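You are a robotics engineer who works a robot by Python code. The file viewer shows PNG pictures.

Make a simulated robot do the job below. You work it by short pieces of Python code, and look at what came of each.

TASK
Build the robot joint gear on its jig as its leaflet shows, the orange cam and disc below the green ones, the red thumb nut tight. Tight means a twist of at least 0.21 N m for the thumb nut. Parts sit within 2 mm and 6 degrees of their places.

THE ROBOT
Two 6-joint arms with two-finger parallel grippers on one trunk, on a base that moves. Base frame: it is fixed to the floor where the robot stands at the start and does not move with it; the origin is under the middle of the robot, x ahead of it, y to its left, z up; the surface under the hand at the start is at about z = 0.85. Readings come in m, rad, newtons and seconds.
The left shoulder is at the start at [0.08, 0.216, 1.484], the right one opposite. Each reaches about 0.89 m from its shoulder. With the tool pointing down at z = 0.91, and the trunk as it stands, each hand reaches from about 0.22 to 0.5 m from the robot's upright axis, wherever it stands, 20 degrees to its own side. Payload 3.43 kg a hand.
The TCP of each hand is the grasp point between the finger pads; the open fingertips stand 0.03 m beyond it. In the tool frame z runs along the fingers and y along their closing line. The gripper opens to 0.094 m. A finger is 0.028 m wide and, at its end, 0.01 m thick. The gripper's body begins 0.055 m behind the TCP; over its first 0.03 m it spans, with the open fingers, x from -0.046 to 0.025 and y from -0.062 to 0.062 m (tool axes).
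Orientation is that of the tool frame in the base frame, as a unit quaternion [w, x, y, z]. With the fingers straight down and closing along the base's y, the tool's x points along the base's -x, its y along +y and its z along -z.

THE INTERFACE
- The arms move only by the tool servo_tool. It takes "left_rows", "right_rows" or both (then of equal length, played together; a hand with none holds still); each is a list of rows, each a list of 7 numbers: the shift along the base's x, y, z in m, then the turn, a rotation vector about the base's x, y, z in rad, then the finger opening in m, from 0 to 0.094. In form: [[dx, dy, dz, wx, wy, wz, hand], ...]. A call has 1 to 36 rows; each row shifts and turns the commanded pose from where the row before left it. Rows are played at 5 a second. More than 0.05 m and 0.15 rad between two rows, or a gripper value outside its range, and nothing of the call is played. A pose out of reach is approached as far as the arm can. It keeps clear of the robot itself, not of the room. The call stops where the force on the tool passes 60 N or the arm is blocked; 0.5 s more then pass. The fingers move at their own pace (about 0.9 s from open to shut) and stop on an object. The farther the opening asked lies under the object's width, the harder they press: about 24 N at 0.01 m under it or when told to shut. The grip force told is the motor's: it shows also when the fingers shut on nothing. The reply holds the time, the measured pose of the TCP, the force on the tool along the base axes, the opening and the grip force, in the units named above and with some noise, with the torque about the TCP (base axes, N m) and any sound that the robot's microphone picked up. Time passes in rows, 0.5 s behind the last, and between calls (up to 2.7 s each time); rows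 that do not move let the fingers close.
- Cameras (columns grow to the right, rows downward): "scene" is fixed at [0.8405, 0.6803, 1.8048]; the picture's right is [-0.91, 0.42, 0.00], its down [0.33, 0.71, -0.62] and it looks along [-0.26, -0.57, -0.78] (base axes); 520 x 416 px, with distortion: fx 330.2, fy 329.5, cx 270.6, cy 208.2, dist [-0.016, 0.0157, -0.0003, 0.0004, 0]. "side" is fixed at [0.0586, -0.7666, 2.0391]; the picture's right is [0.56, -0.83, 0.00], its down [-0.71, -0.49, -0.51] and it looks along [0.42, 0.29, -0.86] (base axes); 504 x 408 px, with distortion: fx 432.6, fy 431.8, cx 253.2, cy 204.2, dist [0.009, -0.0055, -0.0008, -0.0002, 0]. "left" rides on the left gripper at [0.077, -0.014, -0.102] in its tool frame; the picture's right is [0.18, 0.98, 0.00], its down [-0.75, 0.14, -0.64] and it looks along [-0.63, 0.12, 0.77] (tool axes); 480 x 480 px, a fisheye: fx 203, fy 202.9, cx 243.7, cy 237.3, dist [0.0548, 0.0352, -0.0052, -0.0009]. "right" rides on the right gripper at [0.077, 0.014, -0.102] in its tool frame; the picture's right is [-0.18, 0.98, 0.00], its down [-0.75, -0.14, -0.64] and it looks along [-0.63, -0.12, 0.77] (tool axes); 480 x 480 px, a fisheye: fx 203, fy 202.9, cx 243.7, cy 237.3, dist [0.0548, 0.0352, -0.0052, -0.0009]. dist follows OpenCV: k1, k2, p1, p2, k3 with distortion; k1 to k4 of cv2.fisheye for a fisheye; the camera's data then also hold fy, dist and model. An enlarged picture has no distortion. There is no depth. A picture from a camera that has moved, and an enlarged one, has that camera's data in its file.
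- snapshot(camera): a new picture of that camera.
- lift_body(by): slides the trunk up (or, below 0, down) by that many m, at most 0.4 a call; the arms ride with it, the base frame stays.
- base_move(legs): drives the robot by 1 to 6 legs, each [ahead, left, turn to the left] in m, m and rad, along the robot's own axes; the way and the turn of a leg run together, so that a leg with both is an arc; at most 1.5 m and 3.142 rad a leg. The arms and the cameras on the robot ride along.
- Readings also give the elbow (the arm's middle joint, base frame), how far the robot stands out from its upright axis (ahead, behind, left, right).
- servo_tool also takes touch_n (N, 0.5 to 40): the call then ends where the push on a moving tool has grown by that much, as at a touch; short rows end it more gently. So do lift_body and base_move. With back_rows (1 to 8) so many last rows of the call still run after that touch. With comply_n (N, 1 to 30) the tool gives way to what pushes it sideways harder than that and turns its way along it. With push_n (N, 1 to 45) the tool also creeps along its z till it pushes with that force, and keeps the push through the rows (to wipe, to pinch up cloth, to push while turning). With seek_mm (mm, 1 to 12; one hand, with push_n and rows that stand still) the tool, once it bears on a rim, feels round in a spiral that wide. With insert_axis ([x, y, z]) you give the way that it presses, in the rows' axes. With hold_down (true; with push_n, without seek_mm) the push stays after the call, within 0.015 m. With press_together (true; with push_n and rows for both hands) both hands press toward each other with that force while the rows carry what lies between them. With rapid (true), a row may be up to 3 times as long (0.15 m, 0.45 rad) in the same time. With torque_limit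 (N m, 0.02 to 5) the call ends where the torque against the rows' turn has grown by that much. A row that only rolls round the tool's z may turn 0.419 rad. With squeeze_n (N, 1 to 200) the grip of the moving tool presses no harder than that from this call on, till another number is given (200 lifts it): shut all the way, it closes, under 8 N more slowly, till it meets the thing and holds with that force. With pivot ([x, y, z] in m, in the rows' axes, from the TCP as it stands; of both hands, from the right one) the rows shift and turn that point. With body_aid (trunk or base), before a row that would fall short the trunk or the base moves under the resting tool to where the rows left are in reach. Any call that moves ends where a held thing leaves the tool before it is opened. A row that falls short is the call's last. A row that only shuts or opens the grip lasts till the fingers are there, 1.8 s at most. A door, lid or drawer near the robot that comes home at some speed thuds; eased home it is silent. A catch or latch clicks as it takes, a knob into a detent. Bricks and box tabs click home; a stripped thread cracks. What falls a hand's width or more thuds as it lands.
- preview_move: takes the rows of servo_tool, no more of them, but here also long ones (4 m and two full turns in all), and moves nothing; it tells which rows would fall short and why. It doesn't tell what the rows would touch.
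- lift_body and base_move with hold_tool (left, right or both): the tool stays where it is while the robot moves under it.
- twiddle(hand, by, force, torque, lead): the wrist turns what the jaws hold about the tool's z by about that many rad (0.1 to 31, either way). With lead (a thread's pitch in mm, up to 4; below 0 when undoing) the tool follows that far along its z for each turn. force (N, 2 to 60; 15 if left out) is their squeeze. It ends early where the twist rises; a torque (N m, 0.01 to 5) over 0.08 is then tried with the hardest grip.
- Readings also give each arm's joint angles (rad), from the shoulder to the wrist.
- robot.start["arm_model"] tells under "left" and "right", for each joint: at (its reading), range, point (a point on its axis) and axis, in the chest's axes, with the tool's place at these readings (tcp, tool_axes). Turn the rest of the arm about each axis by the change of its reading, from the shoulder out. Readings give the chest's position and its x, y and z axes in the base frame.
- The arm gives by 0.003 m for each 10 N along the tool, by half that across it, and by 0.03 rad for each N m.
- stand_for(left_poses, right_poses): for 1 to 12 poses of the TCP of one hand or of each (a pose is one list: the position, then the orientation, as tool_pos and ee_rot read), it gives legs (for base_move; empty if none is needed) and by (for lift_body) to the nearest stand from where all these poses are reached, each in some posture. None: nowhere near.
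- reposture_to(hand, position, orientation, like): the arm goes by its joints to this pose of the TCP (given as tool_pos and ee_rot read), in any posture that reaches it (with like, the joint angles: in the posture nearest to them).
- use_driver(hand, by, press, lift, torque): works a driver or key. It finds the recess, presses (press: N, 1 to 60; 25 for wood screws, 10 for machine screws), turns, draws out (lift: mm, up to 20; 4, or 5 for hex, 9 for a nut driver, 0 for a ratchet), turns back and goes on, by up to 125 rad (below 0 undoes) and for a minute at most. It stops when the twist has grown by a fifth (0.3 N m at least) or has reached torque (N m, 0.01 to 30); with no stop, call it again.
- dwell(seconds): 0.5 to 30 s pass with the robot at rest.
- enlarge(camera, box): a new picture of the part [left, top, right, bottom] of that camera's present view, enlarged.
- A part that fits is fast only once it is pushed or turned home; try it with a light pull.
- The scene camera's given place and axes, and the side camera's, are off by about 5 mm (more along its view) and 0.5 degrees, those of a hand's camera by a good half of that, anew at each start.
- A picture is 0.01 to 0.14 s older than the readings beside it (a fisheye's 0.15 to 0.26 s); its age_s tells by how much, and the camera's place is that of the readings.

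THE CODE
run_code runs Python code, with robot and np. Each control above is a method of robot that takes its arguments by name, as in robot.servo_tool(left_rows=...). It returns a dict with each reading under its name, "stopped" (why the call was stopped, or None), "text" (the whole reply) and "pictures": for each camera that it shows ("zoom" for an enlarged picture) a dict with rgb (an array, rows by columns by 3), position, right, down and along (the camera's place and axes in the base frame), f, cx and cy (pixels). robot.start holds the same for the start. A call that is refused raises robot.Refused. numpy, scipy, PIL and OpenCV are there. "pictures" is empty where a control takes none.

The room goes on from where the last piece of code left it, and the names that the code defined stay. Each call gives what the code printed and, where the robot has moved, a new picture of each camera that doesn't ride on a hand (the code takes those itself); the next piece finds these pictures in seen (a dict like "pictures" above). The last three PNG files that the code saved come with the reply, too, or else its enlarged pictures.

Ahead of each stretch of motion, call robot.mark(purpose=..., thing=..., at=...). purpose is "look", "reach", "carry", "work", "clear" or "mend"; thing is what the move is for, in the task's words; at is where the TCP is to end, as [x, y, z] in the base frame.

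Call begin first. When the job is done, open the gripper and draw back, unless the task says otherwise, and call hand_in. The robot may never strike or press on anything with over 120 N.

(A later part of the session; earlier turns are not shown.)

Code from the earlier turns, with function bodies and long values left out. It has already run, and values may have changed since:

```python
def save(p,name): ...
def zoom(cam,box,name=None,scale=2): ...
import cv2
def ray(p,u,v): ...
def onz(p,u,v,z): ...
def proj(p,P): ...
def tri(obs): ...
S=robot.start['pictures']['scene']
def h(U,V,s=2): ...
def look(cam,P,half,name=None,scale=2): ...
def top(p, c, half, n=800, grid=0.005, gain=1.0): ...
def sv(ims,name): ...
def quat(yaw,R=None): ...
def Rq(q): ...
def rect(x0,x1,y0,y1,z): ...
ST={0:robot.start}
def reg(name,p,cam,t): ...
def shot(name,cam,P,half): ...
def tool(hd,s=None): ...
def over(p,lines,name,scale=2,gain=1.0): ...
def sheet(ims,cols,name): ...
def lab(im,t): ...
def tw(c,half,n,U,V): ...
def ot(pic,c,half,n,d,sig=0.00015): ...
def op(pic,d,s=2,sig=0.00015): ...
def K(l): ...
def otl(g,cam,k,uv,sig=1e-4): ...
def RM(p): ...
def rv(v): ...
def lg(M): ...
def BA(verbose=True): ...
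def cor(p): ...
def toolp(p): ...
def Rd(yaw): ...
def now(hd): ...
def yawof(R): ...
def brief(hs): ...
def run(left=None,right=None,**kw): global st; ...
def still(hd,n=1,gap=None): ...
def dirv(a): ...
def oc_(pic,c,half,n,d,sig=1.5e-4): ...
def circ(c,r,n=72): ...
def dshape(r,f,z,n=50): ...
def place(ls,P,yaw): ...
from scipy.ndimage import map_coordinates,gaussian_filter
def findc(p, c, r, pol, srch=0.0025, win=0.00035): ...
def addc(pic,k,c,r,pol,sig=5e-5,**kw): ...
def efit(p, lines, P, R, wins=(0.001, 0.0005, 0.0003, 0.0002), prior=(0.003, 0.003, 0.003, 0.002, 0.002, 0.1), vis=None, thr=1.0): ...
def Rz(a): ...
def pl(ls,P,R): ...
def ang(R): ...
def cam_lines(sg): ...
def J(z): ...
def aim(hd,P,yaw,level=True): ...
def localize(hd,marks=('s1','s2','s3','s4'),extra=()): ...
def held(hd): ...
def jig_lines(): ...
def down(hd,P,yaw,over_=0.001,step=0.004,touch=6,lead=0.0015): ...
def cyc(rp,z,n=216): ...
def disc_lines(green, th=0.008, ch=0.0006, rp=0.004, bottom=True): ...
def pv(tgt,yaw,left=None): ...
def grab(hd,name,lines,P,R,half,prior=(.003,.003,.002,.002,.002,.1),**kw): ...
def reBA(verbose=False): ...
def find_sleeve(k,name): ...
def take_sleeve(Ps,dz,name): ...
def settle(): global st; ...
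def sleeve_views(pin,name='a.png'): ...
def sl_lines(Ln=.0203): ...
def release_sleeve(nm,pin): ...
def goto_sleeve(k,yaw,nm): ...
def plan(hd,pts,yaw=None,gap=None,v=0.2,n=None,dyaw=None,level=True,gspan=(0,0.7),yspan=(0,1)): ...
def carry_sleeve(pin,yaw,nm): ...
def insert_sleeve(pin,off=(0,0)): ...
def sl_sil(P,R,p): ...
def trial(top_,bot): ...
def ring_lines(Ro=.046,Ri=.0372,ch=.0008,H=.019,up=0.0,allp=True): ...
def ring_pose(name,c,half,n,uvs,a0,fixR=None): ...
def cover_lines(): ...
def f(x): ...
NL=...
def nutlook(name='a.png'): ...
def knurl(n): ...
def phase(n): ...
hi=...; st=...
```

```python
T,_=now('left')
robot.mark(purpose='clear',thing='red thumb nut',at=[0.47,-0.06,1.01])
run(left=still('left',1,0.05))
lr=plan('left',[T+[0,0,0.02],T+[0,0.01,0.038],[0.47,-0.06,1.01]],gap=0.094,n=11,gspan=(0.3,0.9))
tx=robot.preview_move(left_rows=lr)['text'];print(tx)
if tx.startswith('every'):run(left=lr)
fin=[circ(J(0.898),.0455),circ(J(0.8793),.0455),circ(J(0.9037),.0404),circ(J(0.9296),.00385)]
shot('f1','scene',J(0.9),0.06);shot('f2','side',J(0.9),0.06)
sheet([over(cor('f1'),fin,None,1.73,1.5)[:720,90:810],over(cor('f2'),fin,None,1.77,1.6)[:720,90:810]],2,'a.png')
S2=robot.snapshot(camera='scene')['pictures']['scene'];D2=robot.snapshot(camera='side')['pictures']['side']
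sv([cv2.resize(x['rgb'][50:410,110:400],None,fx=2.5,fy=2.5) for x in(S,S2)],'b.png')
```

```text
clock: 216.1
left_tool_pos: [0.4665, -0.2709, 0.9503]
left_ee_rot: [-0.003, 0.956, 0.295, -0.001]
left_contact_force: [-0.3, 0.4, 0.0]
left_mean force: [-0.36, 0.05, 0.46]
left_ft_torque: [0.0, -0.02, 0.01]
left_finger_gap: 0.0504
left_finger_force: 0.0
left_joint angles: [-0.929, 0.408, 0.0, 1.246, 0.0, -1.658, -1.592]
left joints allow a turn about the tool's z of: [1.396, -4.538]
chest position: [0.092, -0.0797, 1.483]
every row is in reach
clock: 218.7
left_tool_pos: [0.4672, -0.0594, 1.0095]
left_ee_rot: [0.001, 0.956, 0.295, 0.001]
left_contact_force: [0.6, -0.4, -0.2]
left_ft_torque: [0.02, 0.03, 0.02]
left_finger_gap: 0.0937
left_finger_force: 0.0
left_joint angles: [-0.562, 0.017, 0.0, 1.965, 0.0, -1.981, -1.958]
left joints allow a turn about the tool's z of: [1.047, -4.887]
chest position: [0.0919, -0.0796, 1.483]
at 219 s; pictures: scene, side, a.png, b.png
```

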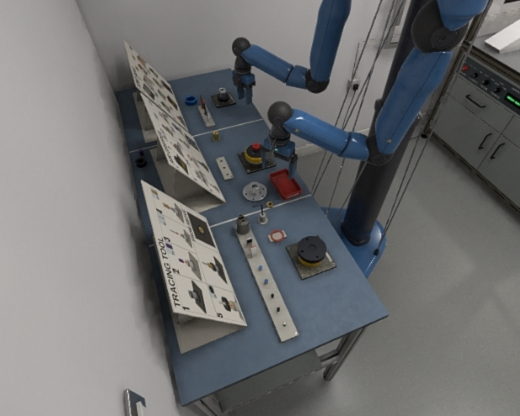

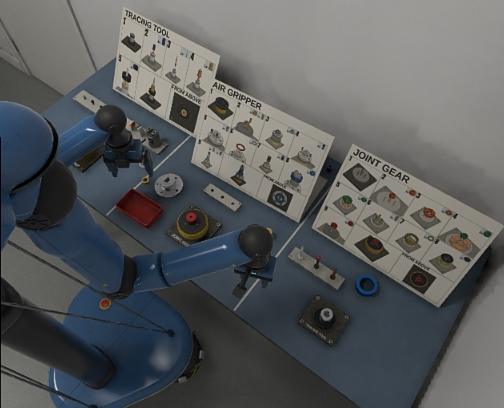

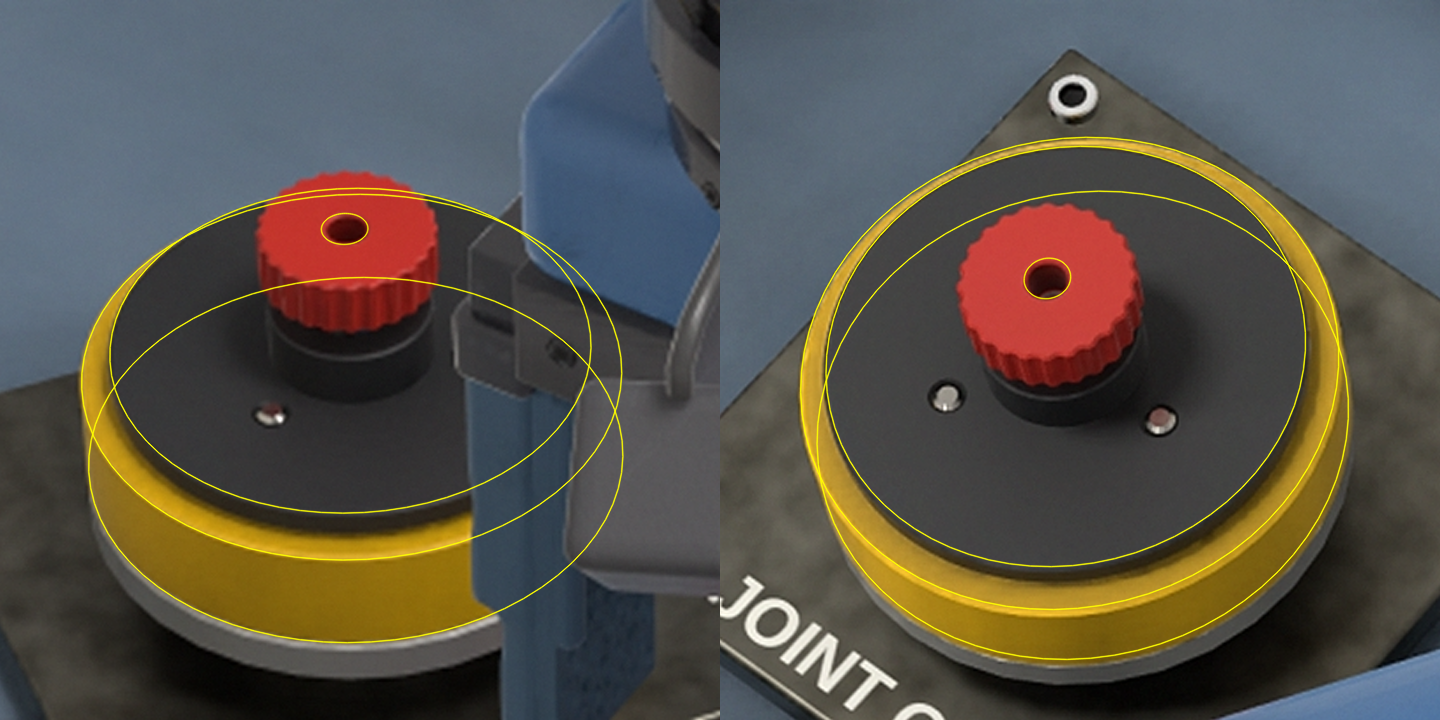

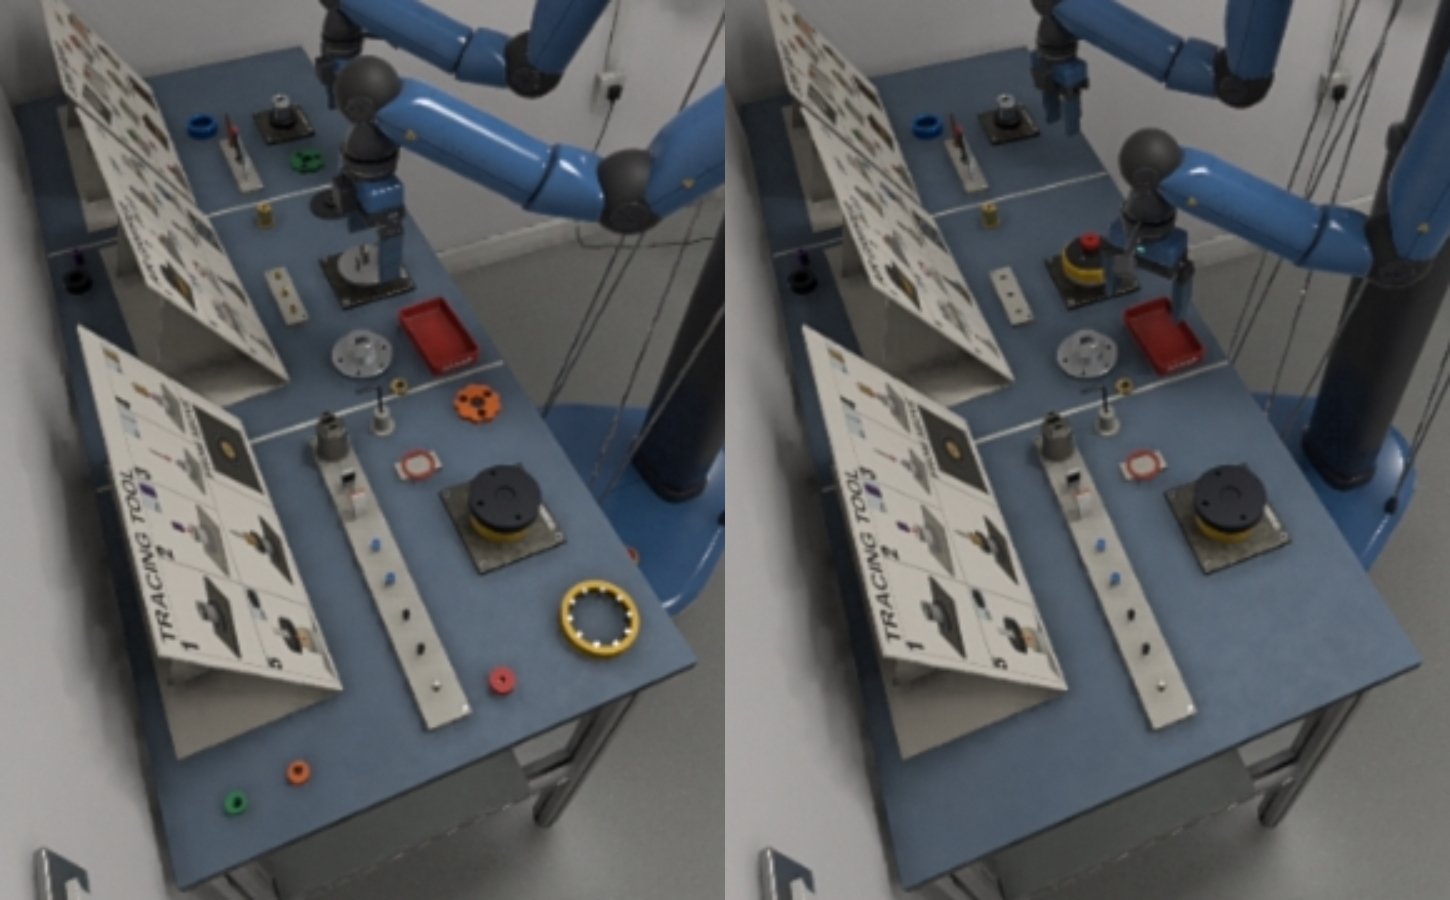

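Request:
hand_in()

```text
Handed in.
```

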